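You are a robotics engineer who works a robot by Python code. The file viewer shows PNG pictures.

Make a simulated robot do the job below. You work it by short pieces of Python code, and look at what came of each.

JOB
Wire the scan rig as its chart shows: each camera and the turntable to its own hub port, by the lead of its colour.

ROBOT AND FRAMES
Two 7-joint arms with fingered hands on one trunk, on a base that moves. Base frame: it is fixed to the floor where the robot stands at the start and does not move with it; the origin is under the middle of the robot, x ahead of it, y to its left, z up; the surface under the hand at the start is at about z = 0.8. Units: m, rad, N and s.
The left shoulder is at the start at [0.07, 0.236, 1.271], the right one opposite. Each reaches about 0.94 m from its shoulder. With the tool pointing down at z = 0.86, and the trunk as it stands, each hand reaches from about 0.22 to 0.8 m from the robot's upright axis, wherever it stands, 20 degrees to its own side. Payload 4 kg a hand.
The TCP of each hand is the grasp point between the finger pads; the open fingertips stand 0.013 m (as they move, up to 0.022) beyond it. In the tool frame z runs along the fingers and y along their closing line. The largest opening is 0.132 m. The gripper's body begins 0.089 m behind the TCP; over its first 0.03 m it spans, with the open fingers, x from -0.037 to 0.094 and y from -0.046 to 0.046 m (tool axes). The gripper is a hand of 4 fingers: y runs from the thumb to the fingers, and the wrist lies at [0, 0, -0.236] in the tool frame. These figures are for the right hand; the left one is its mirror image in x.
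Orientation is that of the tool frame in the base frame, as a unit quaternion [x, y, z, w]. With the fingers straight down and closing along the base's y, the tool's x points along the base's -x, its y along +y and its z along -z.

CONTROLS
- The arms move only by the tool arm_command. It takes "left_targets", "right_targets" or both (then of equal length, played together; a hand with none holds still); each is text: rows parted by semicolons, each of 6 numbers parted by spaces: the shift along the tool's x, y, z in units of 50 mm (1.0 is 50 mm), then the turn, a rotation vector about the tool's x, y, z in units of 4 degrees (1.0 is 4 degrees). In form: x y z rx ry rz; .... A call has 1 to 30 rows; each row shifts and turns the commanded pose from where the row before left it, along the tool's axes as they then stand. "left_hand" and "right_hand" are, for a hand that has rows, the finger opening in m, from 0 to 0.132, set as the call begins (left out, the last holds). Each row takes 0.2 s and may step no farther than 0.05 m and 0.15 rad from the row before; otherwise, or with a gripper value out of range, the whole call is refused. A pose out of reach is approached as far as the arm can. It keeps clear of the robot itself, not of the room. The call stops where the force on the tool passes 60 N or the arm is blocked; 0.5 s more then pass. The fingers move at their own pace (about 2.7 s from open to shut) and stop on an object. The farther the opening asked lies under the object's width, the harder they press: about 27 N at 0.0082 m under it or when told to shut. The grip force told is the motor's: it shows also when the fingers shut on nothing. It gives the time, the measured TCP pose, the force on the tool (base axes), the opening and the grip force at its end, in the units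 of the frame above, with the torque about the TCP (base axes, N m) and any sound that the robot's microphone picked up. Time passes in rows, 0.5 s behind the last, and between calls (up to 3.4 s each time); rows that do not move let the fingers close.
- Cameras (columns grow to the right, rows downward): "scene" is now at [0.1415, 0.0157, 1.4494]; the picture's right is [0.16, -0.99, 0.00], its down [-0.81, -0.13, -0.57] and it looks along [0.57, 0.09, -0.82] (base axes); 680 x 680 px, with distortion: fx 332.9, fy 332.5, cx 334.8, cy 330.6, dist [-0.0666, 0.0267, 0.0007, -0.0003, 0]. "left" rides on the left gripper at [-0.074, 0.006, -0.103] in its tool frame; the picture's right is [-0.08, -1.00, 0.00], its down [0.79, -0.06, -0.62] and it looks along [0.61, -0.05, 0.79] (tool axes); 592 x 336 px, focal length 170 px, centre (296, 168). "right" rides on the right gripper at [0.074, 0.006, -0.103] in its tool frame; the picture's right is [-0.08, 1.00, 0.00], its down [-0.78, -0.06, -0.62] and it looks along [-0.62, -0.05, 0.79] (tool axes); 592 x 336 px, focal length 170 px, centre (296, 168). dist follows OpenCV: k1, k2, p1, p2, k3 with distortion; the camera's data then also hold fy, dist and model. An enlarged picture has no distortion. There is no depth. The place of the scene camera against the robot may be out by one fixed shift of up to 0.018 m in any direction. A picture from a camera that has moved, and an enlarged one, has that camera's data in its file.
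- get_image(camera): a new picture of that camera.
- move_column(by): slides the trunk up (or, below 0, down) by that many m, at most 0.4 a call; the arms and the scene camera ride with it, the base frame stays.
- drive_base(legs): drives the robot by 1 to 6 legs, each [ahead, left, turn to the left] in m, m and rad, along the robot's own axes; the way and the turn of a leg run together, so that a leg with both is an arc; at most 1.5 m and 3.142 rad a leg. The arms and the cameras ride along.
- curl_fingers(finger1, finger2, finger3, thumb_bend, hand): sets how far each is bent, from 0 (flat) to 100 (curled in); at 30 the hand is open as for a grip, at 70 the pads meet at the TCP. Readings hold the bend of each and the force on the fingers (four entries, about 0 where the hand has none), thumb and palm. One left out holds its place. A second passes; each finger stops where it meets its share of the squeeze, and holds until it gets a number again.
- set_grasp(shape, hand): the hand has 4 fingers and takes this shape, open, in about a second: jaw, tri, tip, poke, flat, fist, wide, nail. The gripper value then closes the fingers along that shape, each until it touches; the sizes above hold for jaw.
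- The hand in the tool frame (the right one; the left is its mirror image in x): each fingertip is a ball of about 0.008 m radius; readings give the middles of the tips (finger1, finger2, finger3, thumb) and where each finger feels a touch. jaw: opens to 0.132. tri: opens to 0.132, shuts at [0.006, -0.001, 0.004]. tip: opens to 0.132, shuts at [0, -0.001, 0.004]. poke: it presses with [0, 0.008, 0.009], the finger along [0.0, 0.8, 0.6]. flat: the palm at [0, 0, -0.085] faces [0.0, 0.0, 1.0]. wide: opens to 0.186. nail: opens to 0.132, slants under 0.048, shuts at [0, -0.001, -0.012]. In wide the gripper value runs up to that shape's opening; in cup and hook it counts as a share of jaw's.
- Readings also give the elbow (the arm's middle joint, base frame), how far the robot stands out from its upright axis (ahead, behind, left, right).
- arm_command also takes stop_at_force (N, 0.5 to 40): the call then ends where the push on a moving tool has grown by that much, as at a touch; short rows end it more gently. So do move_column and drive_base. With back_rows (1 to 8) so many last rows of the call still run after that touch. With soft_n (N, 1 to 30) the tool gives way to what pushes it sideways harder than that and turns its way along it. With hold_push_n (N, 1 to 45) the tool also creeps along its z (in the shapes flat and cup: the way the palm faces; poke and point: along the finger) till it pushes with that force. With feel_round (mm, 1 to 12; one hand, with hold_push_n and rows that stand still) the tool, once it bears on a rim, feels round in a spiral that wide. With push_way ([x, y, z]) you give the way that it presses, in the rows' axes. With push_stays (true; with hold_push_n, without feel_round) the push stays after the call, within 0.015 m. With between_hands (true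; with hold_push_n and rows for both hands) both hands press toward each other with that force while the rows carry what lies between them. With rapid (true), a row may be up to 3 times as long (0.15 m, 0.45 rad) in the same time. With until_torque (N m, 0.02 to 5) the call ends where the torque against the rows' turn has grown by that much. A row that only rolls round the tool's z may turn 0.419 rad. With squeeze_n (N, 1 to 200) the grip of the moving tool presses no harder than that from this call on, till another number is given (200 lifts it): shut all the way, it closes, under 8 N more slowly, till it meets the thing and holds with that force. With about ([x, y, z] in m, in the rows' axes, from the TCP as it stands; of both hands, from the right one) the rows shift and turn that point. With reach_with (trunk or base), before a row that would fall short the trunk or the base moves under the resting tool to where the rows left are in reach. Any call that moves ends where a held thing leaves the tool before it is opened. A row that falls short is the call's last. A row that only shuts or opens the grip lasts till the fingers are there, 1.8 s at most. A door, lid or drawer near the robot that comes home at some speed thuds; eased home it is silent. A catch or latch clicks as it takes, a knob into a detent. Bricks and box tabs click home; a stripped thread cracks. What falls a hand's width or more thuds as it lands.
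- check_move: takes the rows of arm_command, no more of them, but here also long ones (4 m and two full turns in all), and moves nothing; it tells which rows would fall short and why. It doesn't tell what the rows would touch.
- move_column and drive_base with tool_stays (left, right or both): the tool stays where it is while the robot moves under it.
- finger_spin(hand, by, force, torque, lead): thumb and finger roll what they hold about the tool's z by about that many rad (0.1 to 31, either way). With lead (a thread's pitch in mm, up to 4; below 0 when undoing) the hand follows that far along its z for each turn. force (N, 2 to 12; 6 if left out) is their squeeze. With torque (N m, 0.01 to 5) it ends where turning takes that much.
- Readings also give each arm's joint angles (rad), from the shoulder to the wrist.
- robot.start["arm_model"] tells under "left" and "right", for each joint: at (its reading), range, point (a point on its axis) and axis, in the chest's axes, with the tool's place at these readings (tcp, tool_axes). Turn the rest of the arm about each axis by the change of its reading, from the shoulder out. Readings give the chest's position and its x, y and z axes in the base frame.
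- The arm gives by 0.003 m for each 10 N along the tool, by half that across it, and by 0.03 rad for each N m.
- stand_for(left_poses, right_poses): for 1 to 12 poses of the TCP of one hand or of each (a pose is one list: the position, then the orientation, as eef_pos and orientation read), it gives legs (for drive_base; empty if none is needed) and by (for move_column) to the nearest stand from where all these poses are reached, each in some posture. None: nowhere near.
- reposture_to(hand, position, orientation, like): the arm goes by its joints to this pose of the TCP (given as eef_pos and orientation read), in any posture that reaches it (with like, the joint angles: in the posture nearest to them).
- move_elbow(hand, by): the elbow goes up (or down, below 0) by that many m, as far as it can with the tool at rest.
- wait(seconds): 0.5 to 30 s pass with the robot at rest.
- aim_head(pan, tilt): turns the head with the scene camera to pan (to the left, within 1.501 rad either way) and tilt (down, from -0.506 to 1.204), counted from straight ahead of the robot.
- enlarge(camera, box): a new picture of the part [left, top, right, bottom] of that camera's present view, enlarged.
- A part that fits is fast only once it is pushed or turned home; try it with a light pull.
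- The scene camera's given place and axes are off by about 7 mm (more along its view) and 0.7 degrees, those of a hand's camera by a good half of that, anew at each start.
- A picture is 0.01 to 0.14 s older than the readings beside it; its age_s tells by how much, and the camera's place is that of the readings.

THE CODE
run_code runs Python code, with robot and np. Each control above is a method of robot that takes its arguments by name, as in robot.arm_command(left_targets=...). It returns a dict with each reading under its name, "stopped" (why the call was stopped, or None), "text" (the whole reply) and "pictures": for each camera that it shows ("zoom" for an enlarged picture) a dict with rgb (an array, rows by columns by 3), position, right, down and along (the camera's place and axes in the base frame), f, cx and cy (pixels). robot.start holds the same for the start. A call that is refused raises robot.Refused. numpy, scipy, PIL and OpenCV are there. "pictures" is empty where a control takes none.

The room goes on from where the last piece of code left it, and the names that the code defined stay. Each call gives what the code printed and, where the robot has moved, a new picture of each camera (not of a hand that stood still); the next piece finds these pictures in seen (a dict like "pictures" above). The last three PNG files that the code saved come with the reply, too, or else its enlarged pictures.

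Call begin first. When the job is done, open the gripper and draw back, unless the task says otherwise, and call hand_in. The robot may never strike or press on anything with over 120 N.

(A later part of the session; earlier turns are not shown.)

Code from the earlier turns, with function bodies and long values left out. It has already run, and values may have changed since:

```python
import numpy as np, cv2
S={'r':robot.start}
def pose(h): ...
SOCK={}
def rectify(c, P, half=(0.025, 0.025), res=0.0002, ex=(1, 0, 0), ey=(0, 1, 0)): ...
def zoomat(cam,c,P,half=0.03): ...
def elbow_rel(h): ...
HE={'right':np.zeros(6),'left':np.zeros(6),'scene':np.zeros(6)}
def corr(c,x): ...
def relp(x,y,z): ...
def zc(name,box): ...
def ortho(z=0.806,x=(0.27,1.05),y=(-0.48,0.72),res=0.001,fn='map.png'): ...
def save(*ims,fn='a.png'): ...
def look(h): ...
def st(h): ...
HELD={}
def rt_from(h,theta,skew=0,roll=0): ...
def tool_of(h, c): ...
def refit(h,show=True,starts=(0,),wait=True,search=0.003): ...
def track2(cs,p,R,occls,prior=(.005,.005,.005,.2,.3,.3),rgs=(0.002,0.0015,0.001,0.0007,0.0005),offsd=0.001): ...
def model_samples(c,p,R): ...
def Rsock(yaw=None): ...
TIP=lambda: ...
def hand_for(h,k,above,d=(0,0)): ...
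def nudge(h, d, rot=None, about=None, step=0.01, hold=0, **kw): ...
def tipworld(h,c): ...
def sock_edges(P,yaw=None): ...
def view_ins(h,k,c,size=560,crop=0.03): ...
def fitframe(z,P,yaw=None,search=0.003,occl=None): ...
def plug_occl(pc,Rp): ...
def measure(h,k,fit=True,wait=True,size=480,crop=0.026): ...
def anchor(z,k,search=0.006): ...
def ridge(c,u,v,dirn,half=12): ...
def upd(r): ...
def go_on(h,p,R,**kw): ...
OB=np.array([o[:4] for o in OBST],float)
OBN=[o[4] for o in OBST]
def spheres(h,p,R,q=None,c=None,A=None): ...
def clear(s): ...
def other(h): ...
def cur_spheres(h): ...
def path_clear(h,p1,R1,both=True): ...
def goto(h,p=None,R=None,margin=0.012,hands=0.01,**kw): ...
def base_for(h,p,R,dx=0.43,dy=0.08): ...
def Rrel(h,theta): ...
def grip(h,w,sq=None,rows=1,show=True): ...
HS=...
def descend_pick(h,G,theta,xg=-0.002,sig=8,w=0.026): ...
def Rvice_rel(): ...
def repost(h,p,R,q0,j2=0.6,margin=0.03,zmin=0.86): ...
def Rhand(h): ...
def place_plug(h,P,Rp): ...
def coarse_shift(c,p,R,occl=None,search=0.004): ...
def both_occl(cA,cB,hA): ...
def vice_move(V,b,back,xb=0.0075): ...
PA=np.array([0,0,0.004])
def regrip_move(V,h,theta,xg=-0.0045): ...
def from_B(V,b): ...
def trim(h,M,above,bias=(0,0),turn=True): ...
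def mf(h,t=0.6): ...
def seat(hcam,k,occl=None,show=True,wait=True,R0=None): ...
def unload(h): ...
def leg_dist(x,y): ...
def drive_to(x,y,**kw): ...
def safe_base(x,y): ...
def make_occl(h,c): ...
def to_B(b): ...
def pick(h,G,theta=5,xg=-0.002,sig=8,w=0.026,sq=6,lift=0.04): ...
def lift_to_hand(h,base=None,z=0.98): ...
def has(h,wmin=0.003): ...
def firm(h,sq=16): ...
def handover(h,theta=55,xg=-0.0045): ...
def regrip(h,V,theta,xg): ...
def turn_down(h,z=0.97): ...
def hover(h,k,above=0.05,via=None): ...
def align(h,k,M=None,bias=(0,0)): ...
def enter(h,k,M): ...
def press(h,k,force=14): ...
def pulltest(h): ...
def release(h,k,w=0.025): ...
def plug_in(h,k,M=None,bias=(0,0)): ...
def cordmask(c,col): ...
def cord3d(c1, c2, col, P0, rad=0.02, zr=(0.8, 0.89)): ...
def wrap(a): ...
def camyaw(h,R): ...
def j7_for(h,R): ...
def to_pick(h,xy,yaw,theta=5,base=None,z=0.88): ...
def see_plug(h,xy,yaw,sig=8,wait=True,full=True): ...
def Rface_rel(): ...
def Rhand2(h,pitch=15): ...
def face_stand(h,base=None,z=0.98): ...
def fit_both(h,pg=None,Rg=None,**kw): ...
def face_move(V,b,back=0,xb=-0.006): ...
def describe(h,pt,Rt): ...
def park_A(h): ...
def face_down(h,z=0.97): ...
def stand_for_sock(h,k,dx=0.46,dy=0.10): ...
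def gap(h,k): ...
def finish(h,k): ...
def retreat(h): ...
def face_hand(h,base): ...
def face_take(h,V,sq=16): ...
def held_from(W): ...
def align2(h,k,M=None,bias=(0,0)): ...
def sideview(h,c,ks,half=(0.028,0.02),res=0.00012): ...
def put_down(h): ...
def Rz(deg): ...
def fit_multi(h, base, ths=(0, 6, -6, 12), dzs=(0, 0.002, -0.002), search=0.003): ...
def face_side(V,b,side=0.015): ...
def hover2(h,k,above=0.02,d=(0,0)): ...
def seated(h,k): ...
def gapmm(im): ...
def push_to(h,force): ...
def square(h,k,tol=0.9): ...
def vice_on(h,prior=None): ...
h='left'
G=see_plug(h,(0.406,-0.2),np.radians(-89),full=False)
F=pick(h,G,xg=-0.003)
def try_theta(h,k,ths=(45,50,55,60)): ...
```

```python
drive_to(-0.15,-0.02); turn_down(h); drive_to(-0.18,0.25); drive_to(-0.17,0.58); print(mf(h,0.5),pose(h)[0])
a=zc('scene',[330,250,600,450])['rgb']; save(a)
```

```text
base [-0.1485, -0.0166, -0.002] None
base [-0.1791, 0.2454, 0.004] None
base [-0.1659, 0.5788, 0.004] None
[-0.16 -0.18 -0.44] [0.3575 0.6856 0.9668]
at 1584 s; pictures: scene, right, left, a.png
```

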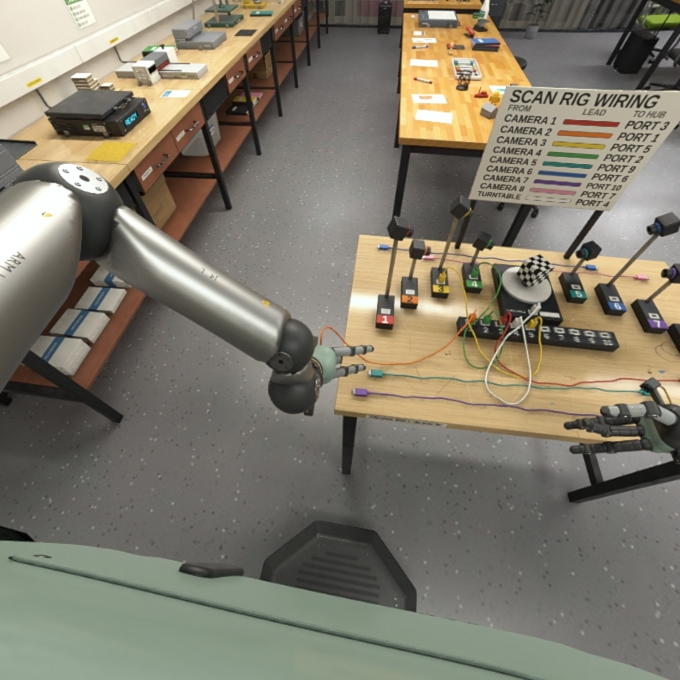

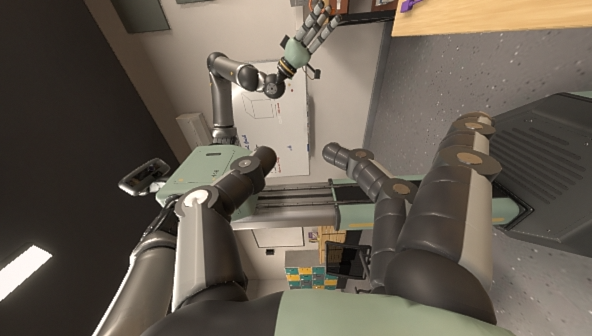

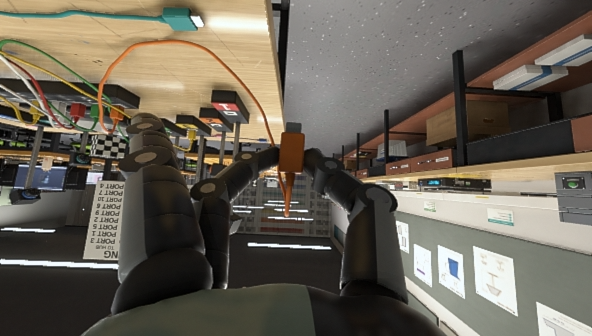

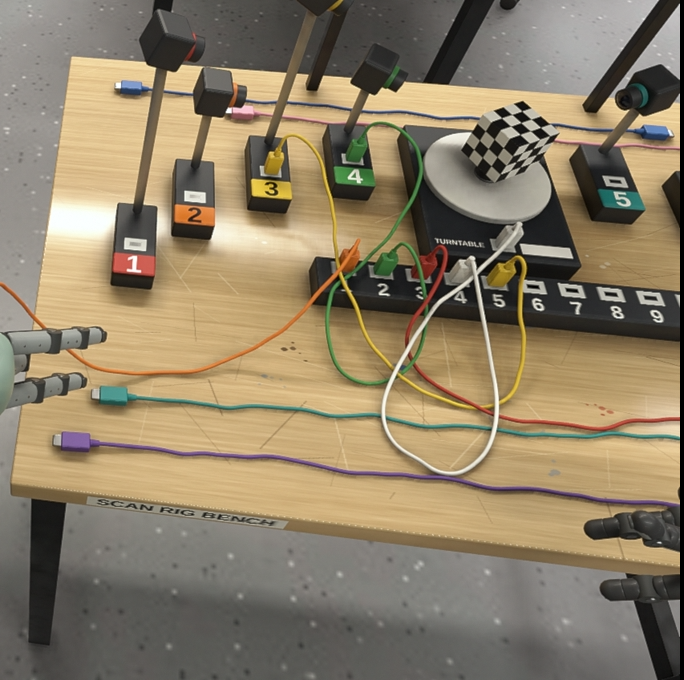

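```python
k='c2'; drive_to(-0.12,0.28); goto(h,*place_plug(h,[0.45,0.34,0.97],Rsock()),step=0.02); drive_to(-0.02,0.32)
goto(h,*hand_for(h,k,0.06,d=(-0.10,-0.035)),step=0.015)
print(np.round(S['r'][h+'_joint angles'],2),elbow_rel(h),clear(cur_spheres(h)))
cA1=look(h); save(cv2.resize(cA1['rgb'],None,fx=2,fy=2)[::-1,::-1]); zA1=corr(zoomat(h,cA1,[0.667,0.553,0.86],0.04),HE[h]); save(zA1['rgb'][::-1,::-1],fn='b.png')
```

```text
base [-0.127, 0.278, 0.0] None
base [-0.0172, 0.3208, 0.007] None
[ 1.37  0.46 -2.24  1.7  -0.32 -0.98  0.87] [ 0.3774  0.3717 -0.0834] (np.float64(0.0934221510441273), 'post1', np.int64(5))
at 1594 s; pictures: scene, right, left, a.png, b.png
```

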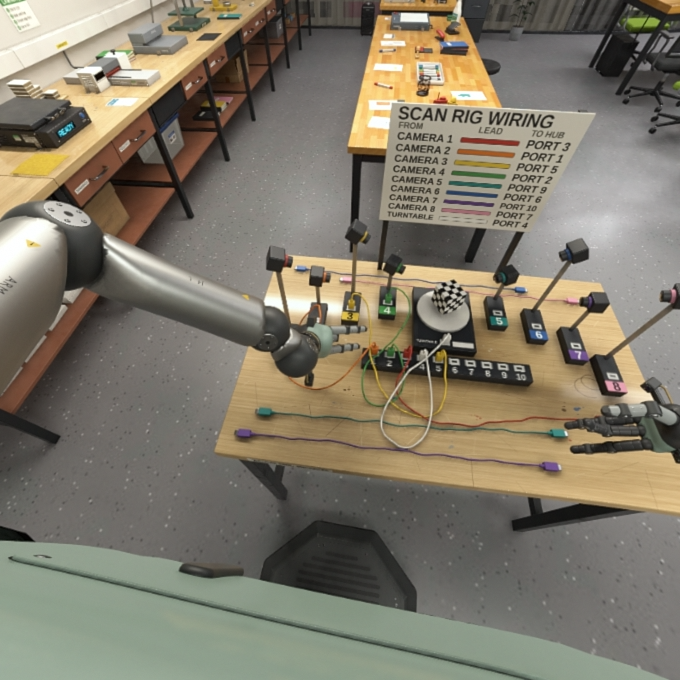

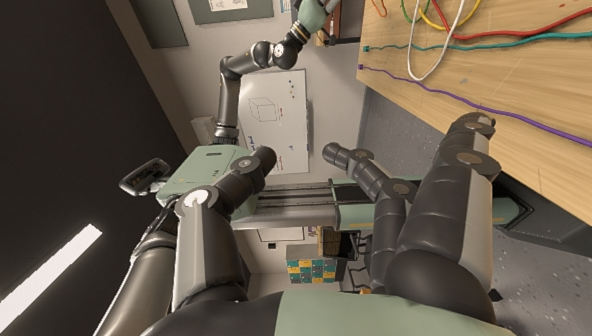

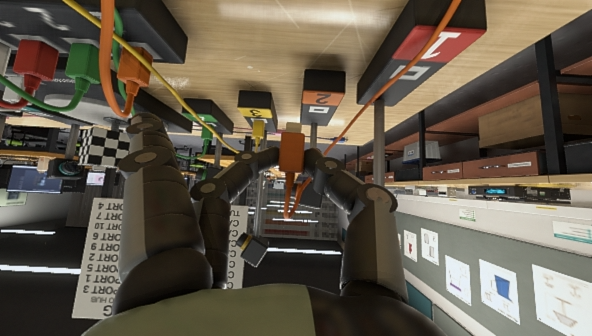

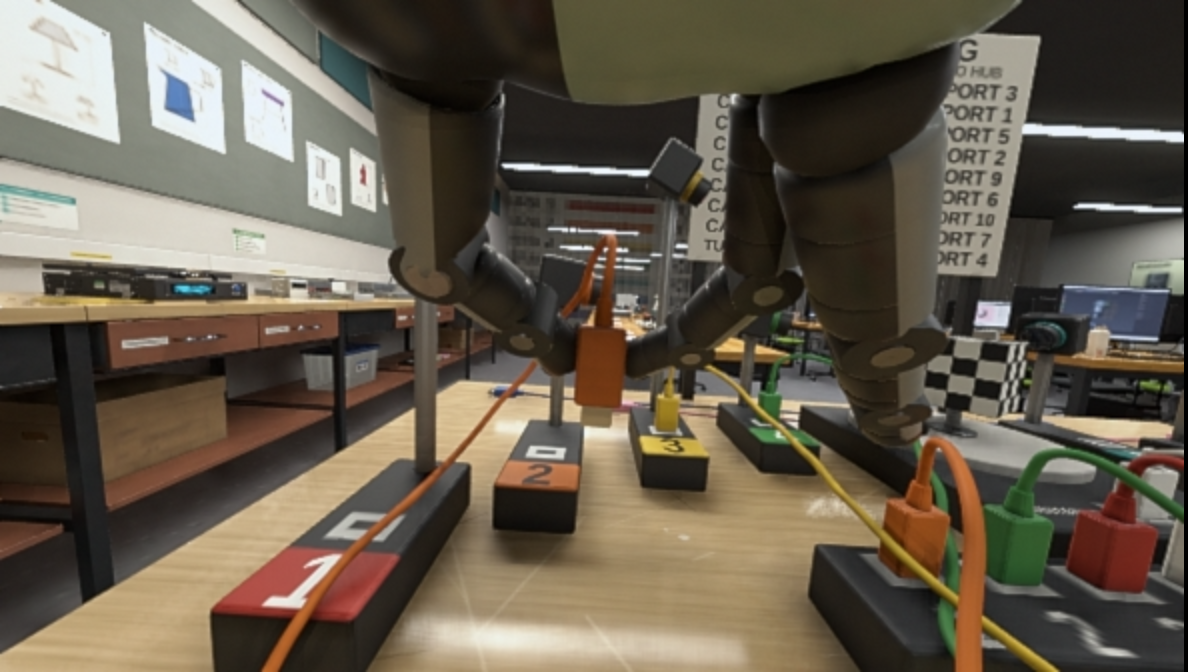

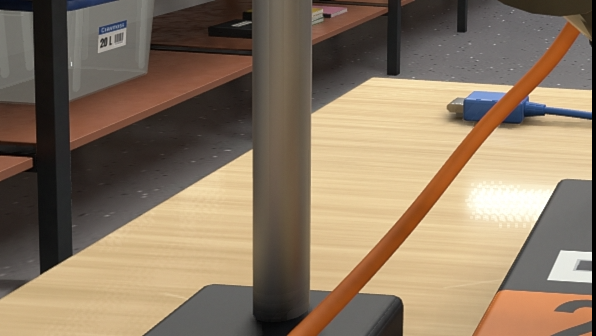

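```python
def ray(c,u,v): d=c['along']+c['right']*(u-c['cx'])/c['f']+c['down']*(v-c['cy'])/c['f']; return d/np.linalg.norm(d)
def hit(c,u,v,z): d=ray(c,u,v); return c['position']+d*(z-c['position'][2])/d[2]
H_,W_=zA1['rgb'].shape[:2]
for (u,v) in ((253,312),(310,312),(281,322)): print(hit(zA1,W_-1-u,H_-1-v,0.8292))
# thumb outline: outer edge along the thumb's mid-plane (tool x=0)
tp,tR=tool_of(h,cA1); zt=corr(zoomat(h,cA1,tp+tR.apply([0,-0.05,-0.05]),0.04),HE[h])
im,_=rectify(zt,tp+tR.apply([0,-0.04,-0.045]),(0.05,0.045),0.0002,tR.apply([0,0,1]),tR.apply([0,1,0])); im=im.copy()
for yy in np.arange(-0.08,0.001,0.01):
    cc=int((0.005-yy)/0.0002); cv2.line(im,(cc,0),(cc,500),(0,255,255),1); cv2.putText(im,'%d'%round(yy*1000),(cc+2,12),0,0.4,(0,255,255),1)
save(im); print(S['r'][h+'_fingertips'])
```

```text
[0.6556 0.5562 0.8292]
[0.6576 0.5439 0.8292]
[0.6524 0.5479 0.8292]
[[-0.0225, 0.092, -0.0032], [-0.0007, 0.014, 0.0045], [0.0226, 0.1044, -0.0136], [0.0006, -0.0163, 0.0025]]
at 1594 s; pictures: a.png
```

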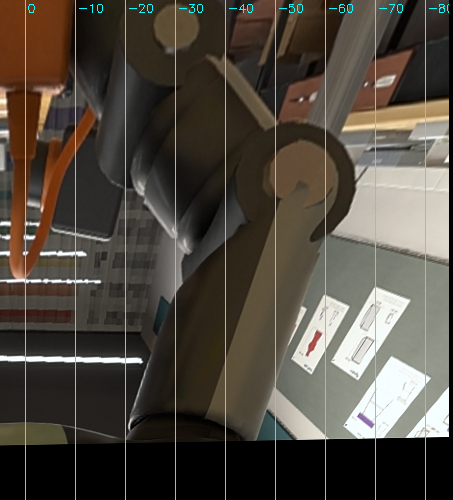

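```python
for i,n in enumerate(OBN):
    if n.startswith('post'): OB[i,0]-=0.009
HS[6]=[0,-0.049,-0.039,0.0125]; HS[5]=[0,-0.029,-0.010,0.011]; HS[7]=[0,-0.038,-0.08,0.015]
print([ (n,OB[i].round(3)) for i,n in enumerate(OBN) if n in('head1','head2')])
F=refit(h,show=False)
p,R=hand_for(h,k,-0.005); print('knuckle outer',p+R.apply([0,-0.061,-0.039]),p+R.apply([0.011,-0.061,-0.039]),p+R.apply([-0.011,-0.061,-0.039]),clear(spheres(h,p,R)))
goto(h,*hand_for(h,k,0.03,d=(-0.05,-0.015)),step=0.012,margin=0.004); goto(h,*hand_for(h,k,0.012,d=(0,-0.008)),step=0.008,margin=0.002)
M=measure(h,k); c=M['c']; zp=corr(zoomat(h,c,[0.657,0.548,0.885],0.03),HE[h]); save(c['rgb'][::-1,::-1],zp['rgb'][::-1,::-1],fn='b.png'); save(M['im'])
```

```text
[('head1', array([0.666, 0.551, 1.08 , 0.038])), ('head2', array([0.753, 0.484, 0.945, 0.038]))]
  fit 77/82 0.032  in tool [-0.0038 -0.0003  0.0056] theta 43.0 skew -0.9 roll 2.1 tips (mm) [[-3.2, 14.3, -0.8], [-5.0, -16.1, -1.3]]
knuckle outer [0.6607 0.5432 0.8807] [0.6682 0.5433 0.8888] [0.6532 0.5431 0.8727] (np.float64(0.0020953920567733358), 'post1', np.int64(6))
  fit 77/81 0.042  in tool [-0.0038 -0.0003  0.0054] theta 41.8 skew -1.2 roll 2.5 tips (mm) [[-3.2, 14.3, -0.8], [-4.9, -16.1, -1.5]]
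  tip-slot mm [-0.9 -8.5 12.4] turn needed [-0.4 -0.9 -0.9] | frame {'n': [18, 12, 18, 18], 'med': 0.03} [ 0.8  1.3 -0.3] F [0.06, -0.24, -0.31]
at 1600 s; pictures: scene, left, b.png, a.png
```

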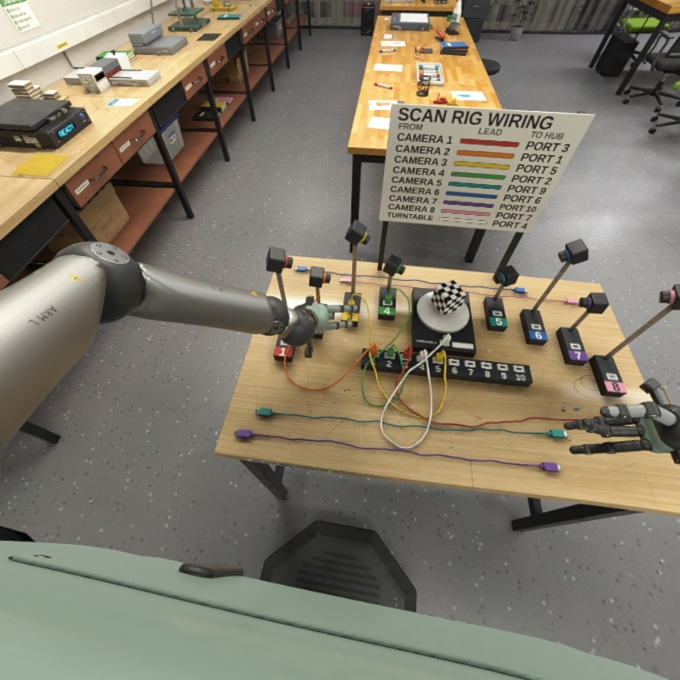

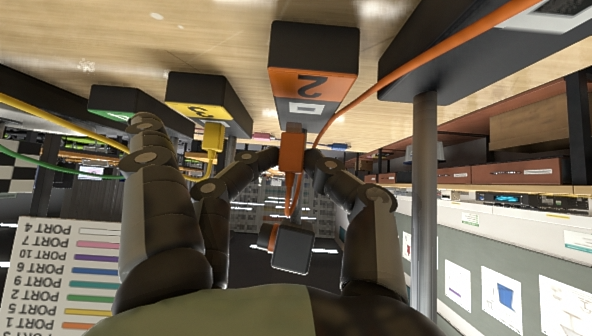

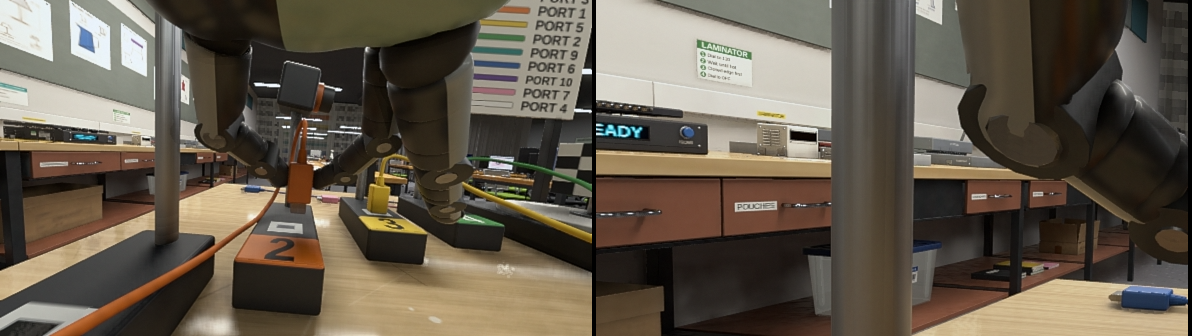

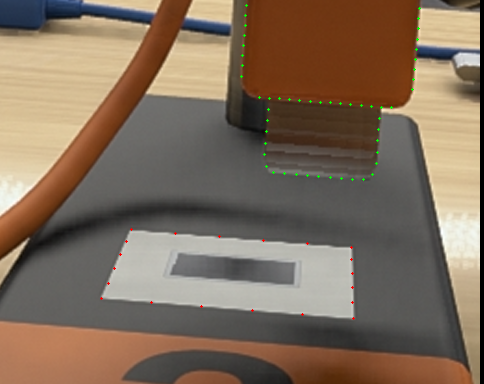

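```python
e=M['e']; nudge(h,[-e[0],0.002,0.004-e[2]],rot=np.radians([1.0,-0.6,1.0]),about=M['T'],step=0.004); M=measure(h,k); e=M['e']
r=nudge(h,[-e[0],-e[1],0.003-e[2]],step=0.001,stop_at_force=1.5); print(r['stopped'],r.get(h+'_touch'))
M=measure(h,k); c=M['c']; zp=corr(zoomat(h,c,[0.657,0.548,0.885],0.03),HE[h]); save(zp['rgb'][::-1,::-1],M['im']); print(S['r'][h+'_finger forces'])
```

```text
fit 75/82 0.039  in tool [-0.0039 -0.0002  0.0054] theta 43.2 skew -1.2 roll 1.9 tips (mm) [[-3.2, 14.2, -1.0], [-4.9, -16.1, -1.5]]
  tip-slot mm [ 0.7 -6.9  3.4] turn needed [-1.   1.  -1.2] | frame {'n': [18, 7, 15, 18], 'med': 0.018} [ 0.5  1.4 -1.8] F [-0.11, 0.14, 0.26]
None [None, [0.0011, 0.0092, 0.0049], None, [0.0001, -0.0091, 0.0028]]
  fit 73/82 0.053  in tool [-0.004  -0.0002  0.0051] theta 43.3 skew -1.2 roll 1.5 tips (mm) [[-3.1, 14.2, -1.4], [-4.8, -16.1, -1.7]]
  tip-slot mm [-0.5  0.3  3.6] turn needed [-1.2  1.  -0.8] | frame {'n': [18, 4, 18, 18], 'med': 0.02} [-0.4 -0.6 -1.4] F [0.24, 0.25, -0.45]
[0.0, 14.0, 0.0, 0.0, 14.0, 0.0]
at 1603 s; pictures: scene, left, a.png
```

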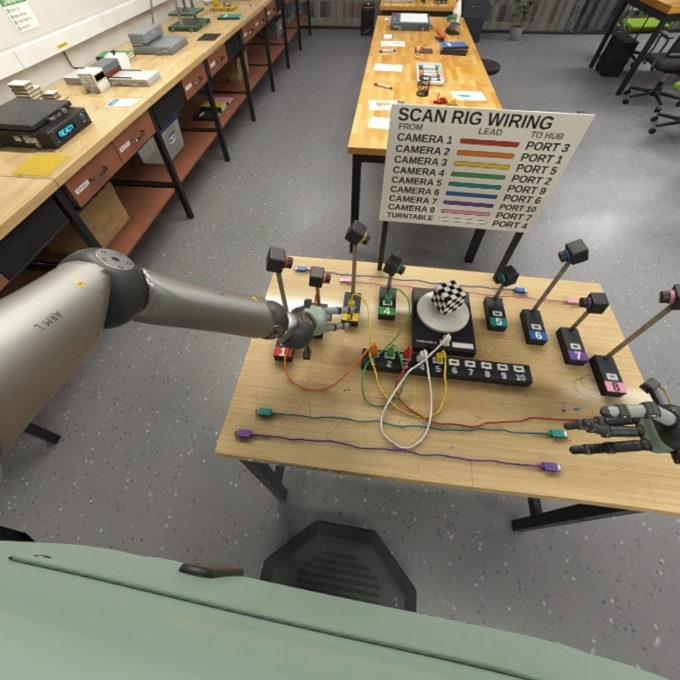

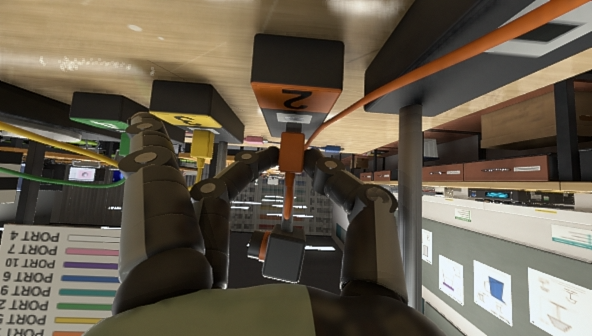

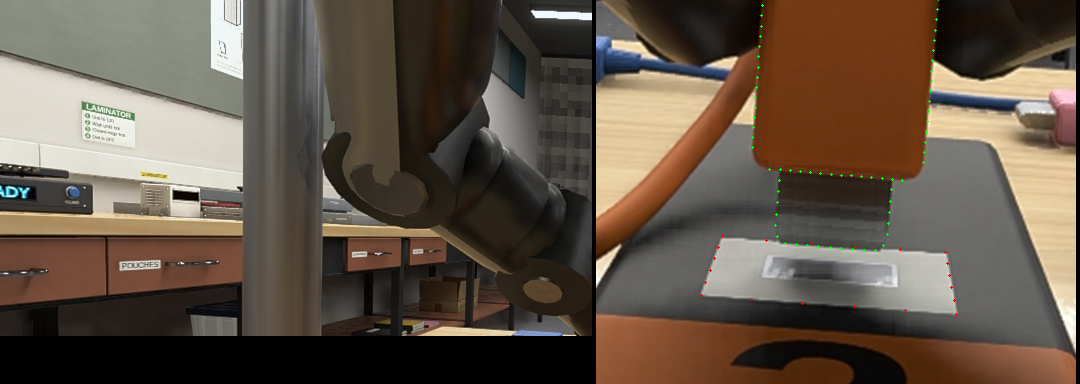

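```python
e=M['e']; nudge(h,[-e[0],-e[1],0.002-e[2]],step=0.002); M=measure(h,k); M2=enter(h,k,M); save(M['im'],M2['im'],fn='b.png')
if M2['e'][2]<-0.0014:
    M3,f,i1=press(h,k); ok=pulltest(h); M3,f,i1=press(h,k,12); print(ok,gapmm(i1)); save(M3['im'],i1)
```

```text
fit 74/82 0.044  in tool [-0.0039 -0.0002  0.0054] theta 44.2 skew -1.2 roll 1.4 tips (mm) [[-3.2, 14.2, -1.2], [-4.9, -16.2, -1.4]]
  tip-slot mm [0.5 0.2 2. ] turn needed [-1.3  1.9 -0.8] | frame {'n': [18, 5, 18, 18], 'med': 0.013} [ 1.3  1.7 -1.3] F [0.06, 0.2, -0.22]
  tip-slot mm [ 1.3 -0.1 -2.4] turn needed [-1.1  2.  -0.7] | frame {'n': [18, 7, 18, 8], 'med': 0.011} [-0.   1.5 -1.1] F [-0.02, 0.87, 0.74]
  tip-slot mm [  2.4   0.4 -10.5] turn needed [-0.9  2.7 -1. ] | frame {'n': [18, 2, 18, 4], 'med': 0.015} [ 0.5  1.4 -0.4] F [-2.0, 1.93, 12.42]
  pull [ 0.45 -0.95 -2.18]
  tip-slot mm [  2.2   0.6 -10.4] turn needed [-1.4  2.4 -1.1] | frame {'n': [18, 2, 18, 4], 'med': 0.01} [ 0.   0.2 -0.6] F [-0.74, 0.62, 10.41]
True 2.8
at 1623 s; pictures: scene, left, b.png, a.png
```

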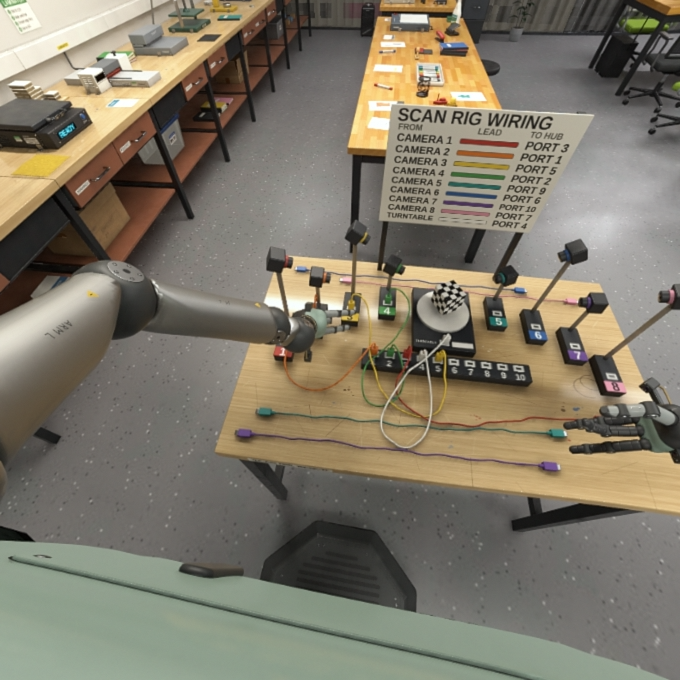

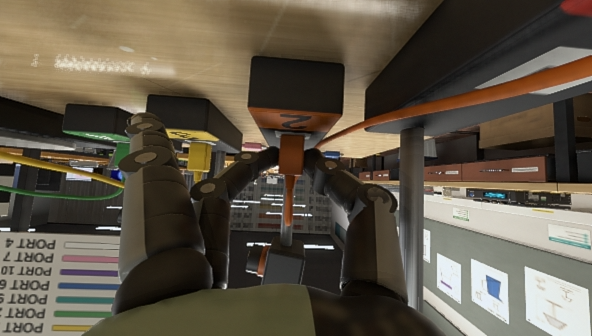

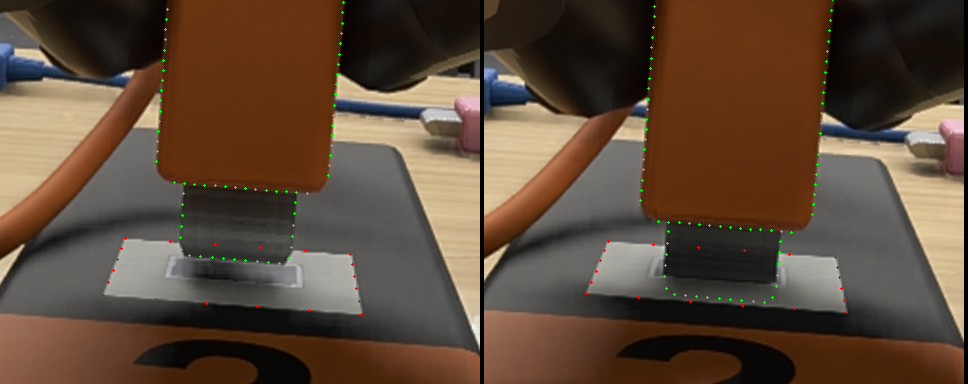

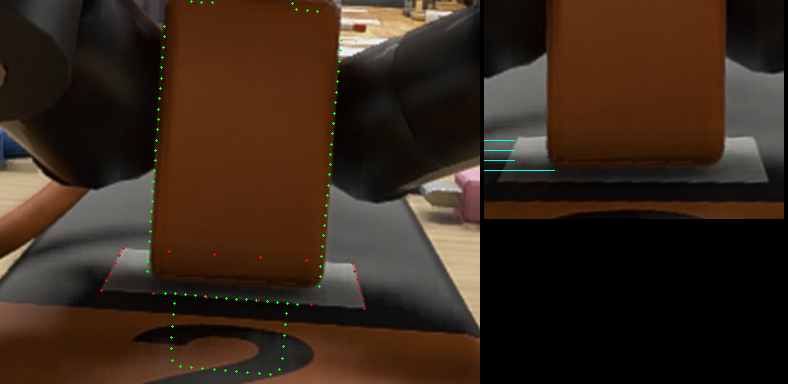

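```python
unload(h); r=grip(h,0.021,rows=3); nudge(h,[0,-0.001,0],step=0.002)
p,R=pose(h); r=nudge(h,R.apply([0,0,-0.022])+[0,0,0.003],step=0.004,stop_at_force=2.5); print(r['stopped']); nudge(h,R.apply([0,0,-0.012])+[0,-0.003,0.002],step=0.005); i1=gap(h,k)
nudge(h,R.apply([0,0,-0.05])+[0,-0.01,0.02],step=0.015)
c=look(h); z=corr(zoomat(h,c,SOCK[k]+[0,0,0.015],0.07),HE[h]); save(i1,z['rgb'][::-1,::-1])
p,R=pose(h); goto(h,[0.54,0.46,1.02],R); drive_to(-0.08,0.20); goto(h,relp(0.46,0.45,1.05)); o=ortho(x=(0.28,0.85),y=(-0.45,0.66))
```

```text
grip left t 1627.7 w 0.0208 g 0.0 tips [0.0002, 0.0175, 0.0051] [-0.0007, -0.0207, 0.0031] ff [0.1, 0.0, 0.0, 0.0, 0.0, 0.1] F [-0.5, 0.2, 0.4]
None
base [-0.0835, 0.2011, -0.0] None
at 1640 s; pictures: scene, right, left, a.png, map.png
```

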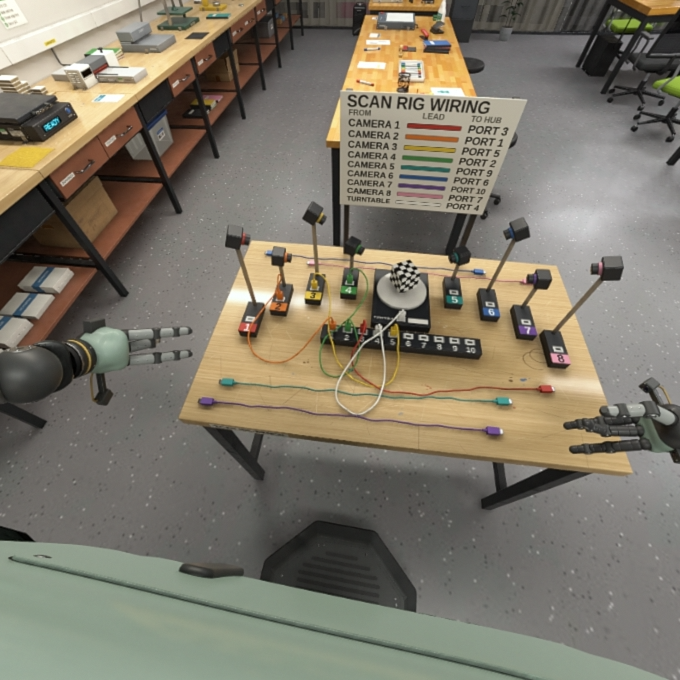

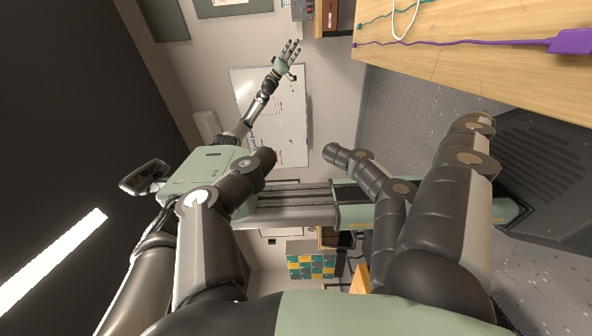

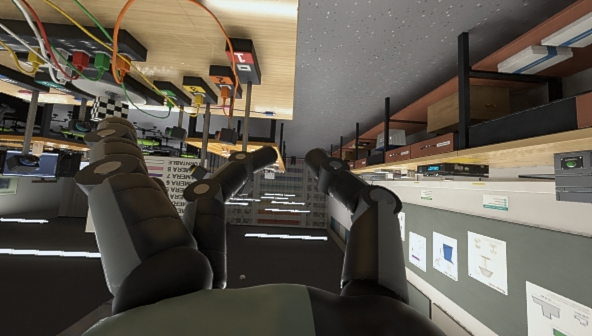

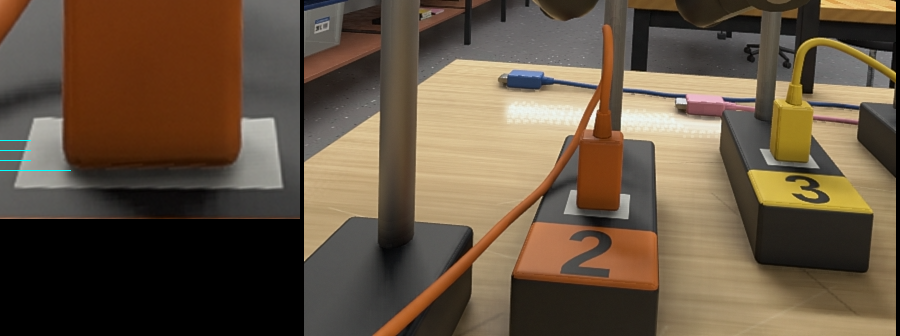

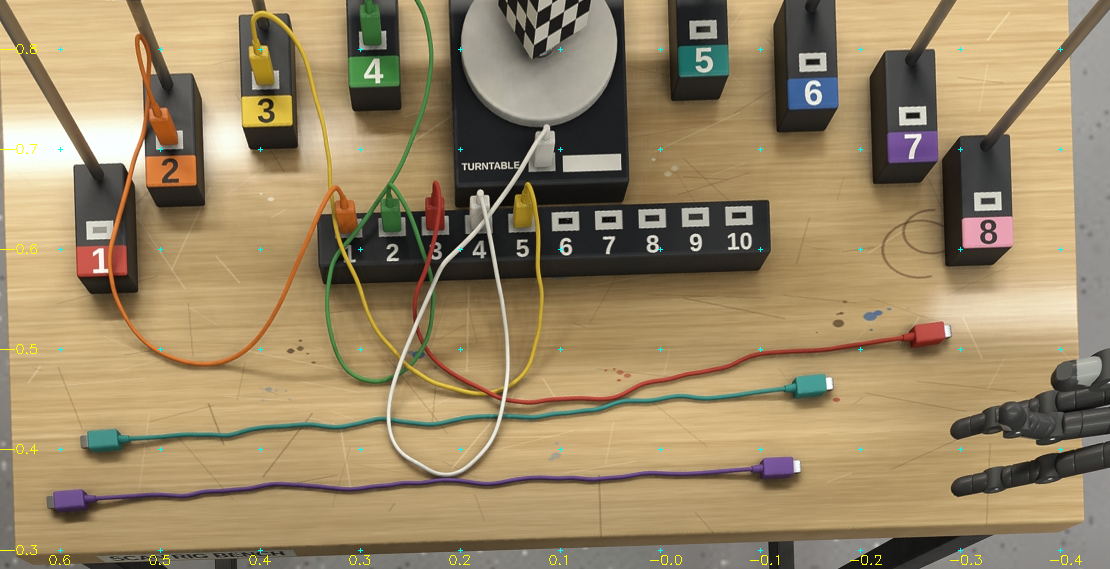

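```python
drive_to(-0.10,0.0); to_B('left'); h='right'; to_pick(h,(0.516,-0.269),np.radians(-84)); G=see_plug(h,(0.516,-0.267),np.radians(-84),full=False); F=pick(h,G,xg=-0.003); HP=held_from(F)
```

```text
base [-0.0983, -0.0052, -0.005] None
base [0.0151, -0.1093, -0.001] None
  q [ 1.44  0.36 -2.18  1.51 -0.99 -0.14 -0.51] elbow [ 0.3938  0.3374 -0.0613]
  plug [ 0.5163 -0.2655  0.8052] yaw -82.1 fit 79/102 0.062
  plug [ 0.5158 -0.2655  0.8052] yaw -82.1 fit 76/101 0.053
  touch True [-0.29  0.36  0.38] None
  plug [ 0.5155 -0.2672  0.8052] yaw -82.0 fit 74/101 0.068
  in tool [0.0029 0.0008 0.0107] theta 4.8 skew 0.2 roll 0.2 tips (mm) [[-2.9, -20.4, 5.5], [-3.6, 24.2, 7.6]]
  grip right t 1664.2 w 0.0135 g 6.0 tips [0.0003, 0.0138, 0.0049] [0.0005, -0.0176, 0.004] ff [0.0, 5.9, 0.0, 0.0, 6.7, 0.0] F [0.1, 0.5, 1.0]
  fit 58/76 0.038  in tool [ 0.0037 -0.0004  0.0105] theta 1.8 skew 1.4 roll 0.3 tips (mm) [[-3.2, -14.2, 5.6], [-3.8, 17.2, 6.3]]
at 1667 s; pictures: scene, right, left, a.png
```

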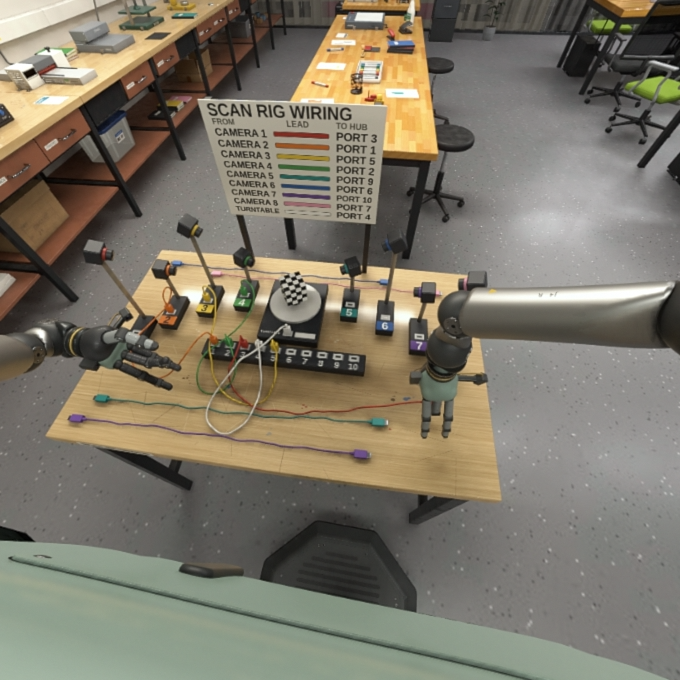

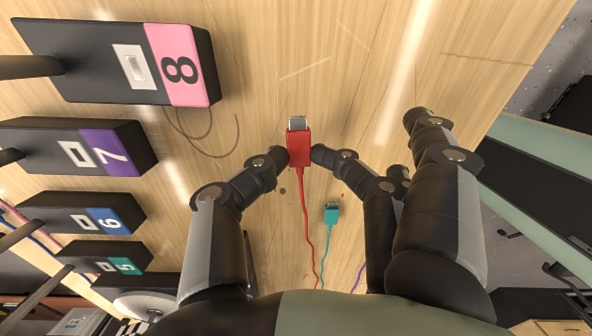

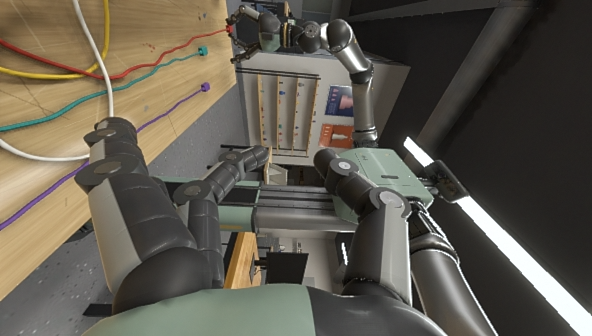

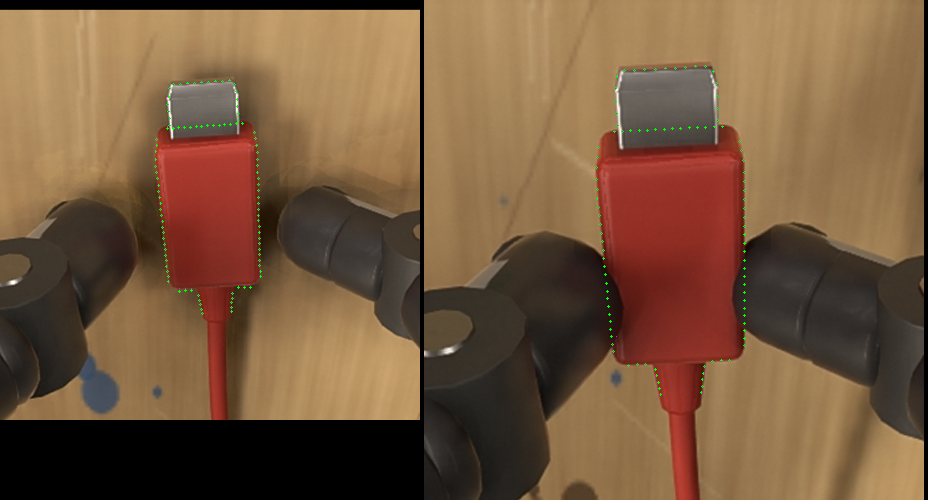

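```python
goto(h,*place_plug(h,[0.49,-0.22,0.89],Rz(-86)),step=0.012)
goto(h,*place_plug(h,[0.48,-0.18,0.95],Rz(-90)),step=0.015)
drive_to(-0.16,-0.04)
goto(h,*place_plug(h,relp(0.45,-0.06,0.95),Rz(-180)),step=0.02,astep=0.08)
drive_to(-0.30,0.12); drive_to(-0.30,0.36); st(h); a=zc('scene',[280,220,500,400])['rgb']
drive_to(-0.16,0.56)
goto(h,*place_plug(h,relp(0.48,0.0,0.98),Rz(90)),step=0.02,astep=0.08)
F=refit(h,search=0.002); b_=zc('scene',[330,250,600,450])['rgb']; save(a,b_,fn='b.png')
```

```text
base [-0.1614, -0.0377, -0.001] None
base [-0.2992, 0.1203, -0.002] None
base [-0.2954, 0.3597, 0.003] None
  pinch [0.1566 0.3025 0.9523] tips [0.0007, 0.0155, 0.0054] [-0.0004, -0.0166, 0.0035] ff [0.0, 5.8, 0.1, 0.1, 5.7, 0.0] F [-0.2, -0.4, -0.6] touch [None, [0.0005, 0.0086, 0.0052], None, [0.0004, -0.0087, 0.0044]]
base [-0.1583, 0.5607, -0.001] None
  fit 67/75 0.032  in tool [ 0.0038 -0.0003  0.0107] theta 2.7 skew 1.3 roll 1.9 tips (mm) [[-3.8, -14.1, 5.8], [-4.2, 16.8, 7.6]]
at 1692 s; pictures: scene, right, left, a.png, b.png
```

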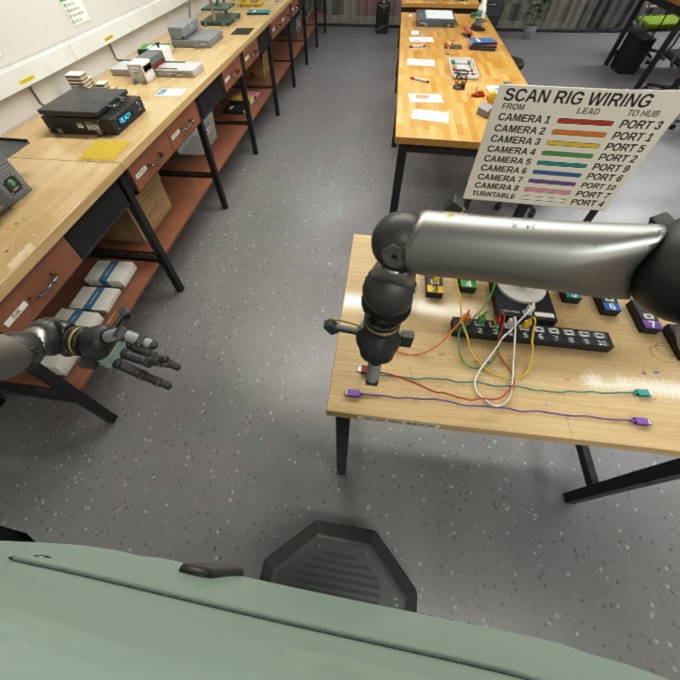

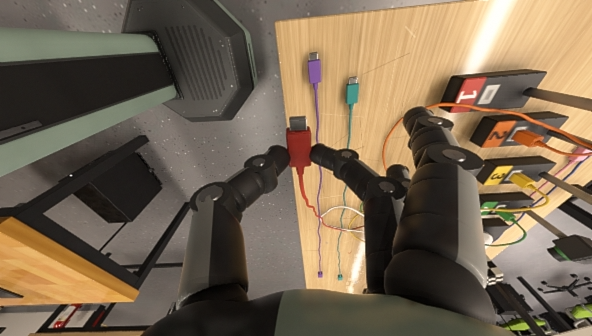

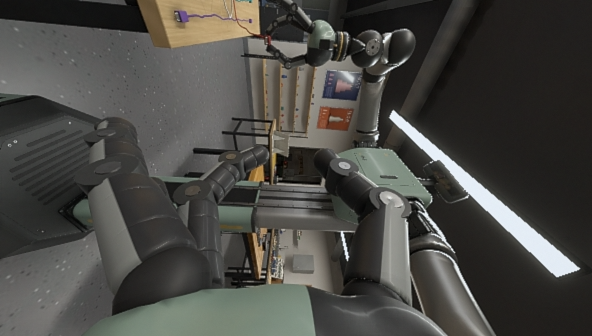

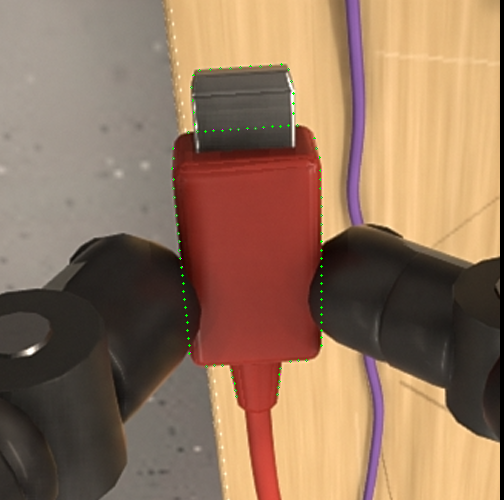

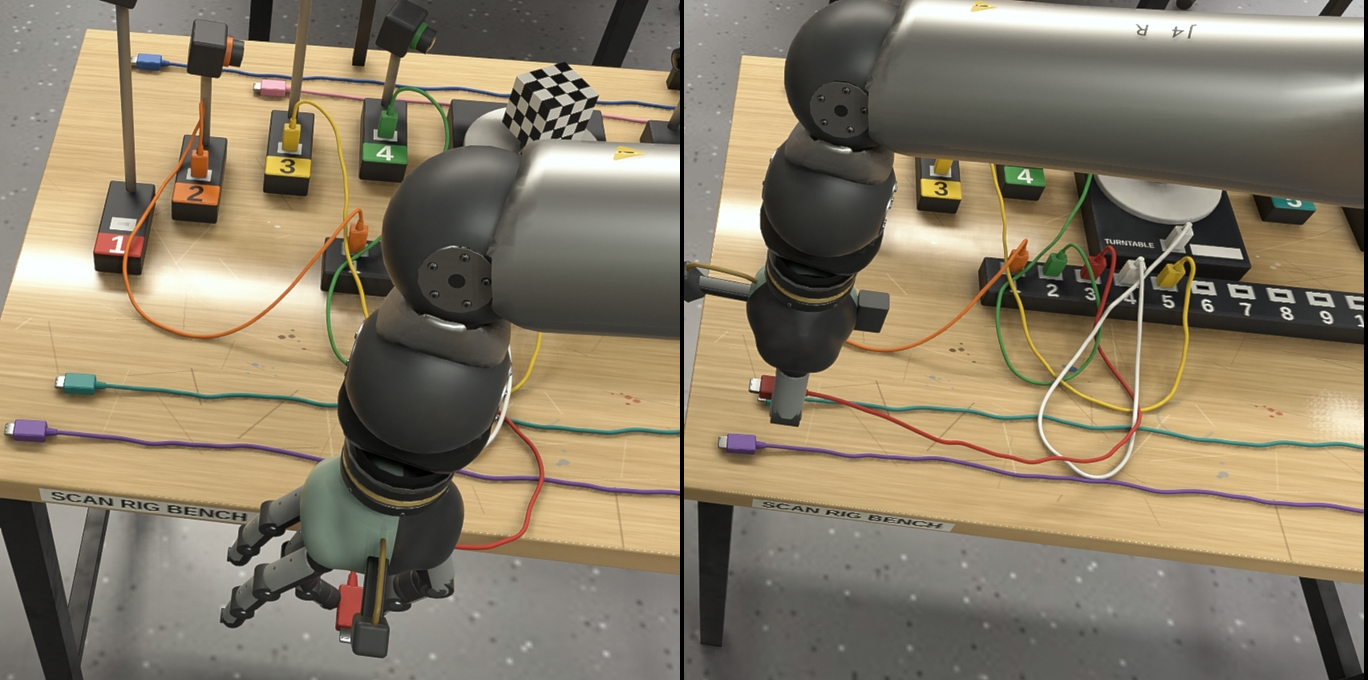

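```python
drive_to(-0.10,0.52); V=handover(h,theta=52); k='c1'; turn_down(h); print(stand_for_sock(h,k),np.round(S['r'][h+'_joint angles'],2),elbow_rel(h)); try_theta(h,k,(52,))
```

```text
base [-0.1041, 0.5189, -0.001] None
    104 0 0.002 [70, 54] [-1.8  1.  -0.6]  in tool [ 0.0032 -0.0003  0.0113] theta 0.9 skew 1.3 roll 1.7 tips (mm) [[-3.0, -14.1, 6.5], [-3.3, 16.8, 8.4]]
    102 -7 0.002 [69, 54] [-1.8  1.2 -0.5]  in tool [ 0.0032 -0.0003  0.0112] theta 0.9 skew 1.3 roll 1.7 tips (mm) [[-3.1, -14.1, 6.4], [-3.3, 16.8, 8.3]]
    92 0 -0.002 [71, 53] [ 2.9  0.1 -0.3]  in tool [ 0.0038 -0.0003  0.0107] theta 2.1 skew 1.4 roll 1.6 tips (mm) [[-3.7, -14.1, 5.8], [-4.1, 16.7, 7.7]]
    91 0 0 [71, 53] [ 2.8  0.2 -0.2]  in tool [ 0.0038 -0.0003  0.0107] theta 1.8 skew 1.4 roll 1.9 tips (mm) [[-3.8, -14.1, 5.8], [-4.1, 16.8, 7.6]]
  shift [-0.4 -1.1 -7.3]
  fit 74/77 0.023  in tool [ 0.0053 -0.      0.0061] theta 54.6 skew -0.9 roll 0.9 tips (mm) [[-3.5, -13.9, -3.7], [-4.7, 16.2, -3.4]]
  two views 123 [76, 61] 0.05 offset [-0.2 -0.2 -0.2]  in tool [0.0051 0.     0.0063] theta 53.7 skew -0.8 roll 0.4 tips (mm) [[-3.6, -13.9, -3.5], [-4.8, 16.3, -2.8]]
  again
    128 7 0.002 [77, 62] [-1.2 -1.   0.6]  in tool [0.0051 0.     0.0063] theta 53.4 skew -0.8 roll 0.4 tips (mm) [[-3.6, -13.9, -3.4], [-4.9, 16.3, -2.7]]
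    126 0 0.002 [76, 55] [-2.6 -3.7  0.9]  in tool [ 0.005  -0.      0.0063] theta 53.4 skew -0.9 roll 1.0 tips (mm) [[-3.6, -13.9, -3.3], [-4.9, 16.2, -2.9]]
    124 0 -0.002 [76, 59] [-0.2 -1.9  0.7]  in tool [0.0051 0.     0.0062] theta 53.9 skew -0.8 roll 0.2 tips (mm) [[-3.5, -13.8, -3.6], [-4.8, 16.3, -2.9]]
    123 0 0 [76, 62] [-1.1 -0.6  0.6]  in tool [0.0051 0.     0.0063] theta 53.4 skew -0.8 roll 0.5 tips (mm) [[-3.6, -13.9, -3.4], [-4.9, 16.3, -2.8]]
  shift [0.2 0.4 2.7]
  fit 72/78 0.026  in tool [ 0.0036 -0.0004  0.0059] theta 51.5 skew -0.7 roll 1.2 tips (mm) [[-3.0, -14.2, -1.3], [-4.2, 17.3, -1.9]]
  two views 116 [80, 52] 0.041 offset [-2.6 -1.4  0.5]  in tool [ 0.0035 -0.0004  0.006 ] theta 51.2 skew -0.7 roll 1.2 tips (mm) [[-3.0, -14.2, -1.2], [-4.2, 17.3, -1.7]]
  two views 112 [75, 50] 0.037 offset [-1.3 -2.9  0.4]  in tool [0.0036 0.     0.0057] theta 51.4 skew -1.5 roll 0.9 tips (mm) [[-3.0, -13.7, -1.5], [-4.0, 15.9, -1.1]]
  idle [0.0, 66.0, 6.0, 66.0] [0.1, 14.0, 0.0, 0.0, 14.0, 0.0]
(np.float64(-0.07), np.float64(0.67)) [ 1.52  0.44 -2.23  2.   -0.76 -0.97  1.31] [ 0.3864  0.3641 -0.0313]
52 [(0.04, 'post1', 1), (0.04, 'post1', 1), (0.04, 'post1', 1)]
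     [[0.573, 0.649, 0.844, 0.011], [0.61, 0.651, 0.872, 0.011], [0.579, 0.5, 0.881, 0.012], [0.476, 0.551, 0.887, 0.022]] (np.float64(-0.07), np.float64(0.68))
at 1748 s; pictures: scene, right, left, b.png, a.png
```

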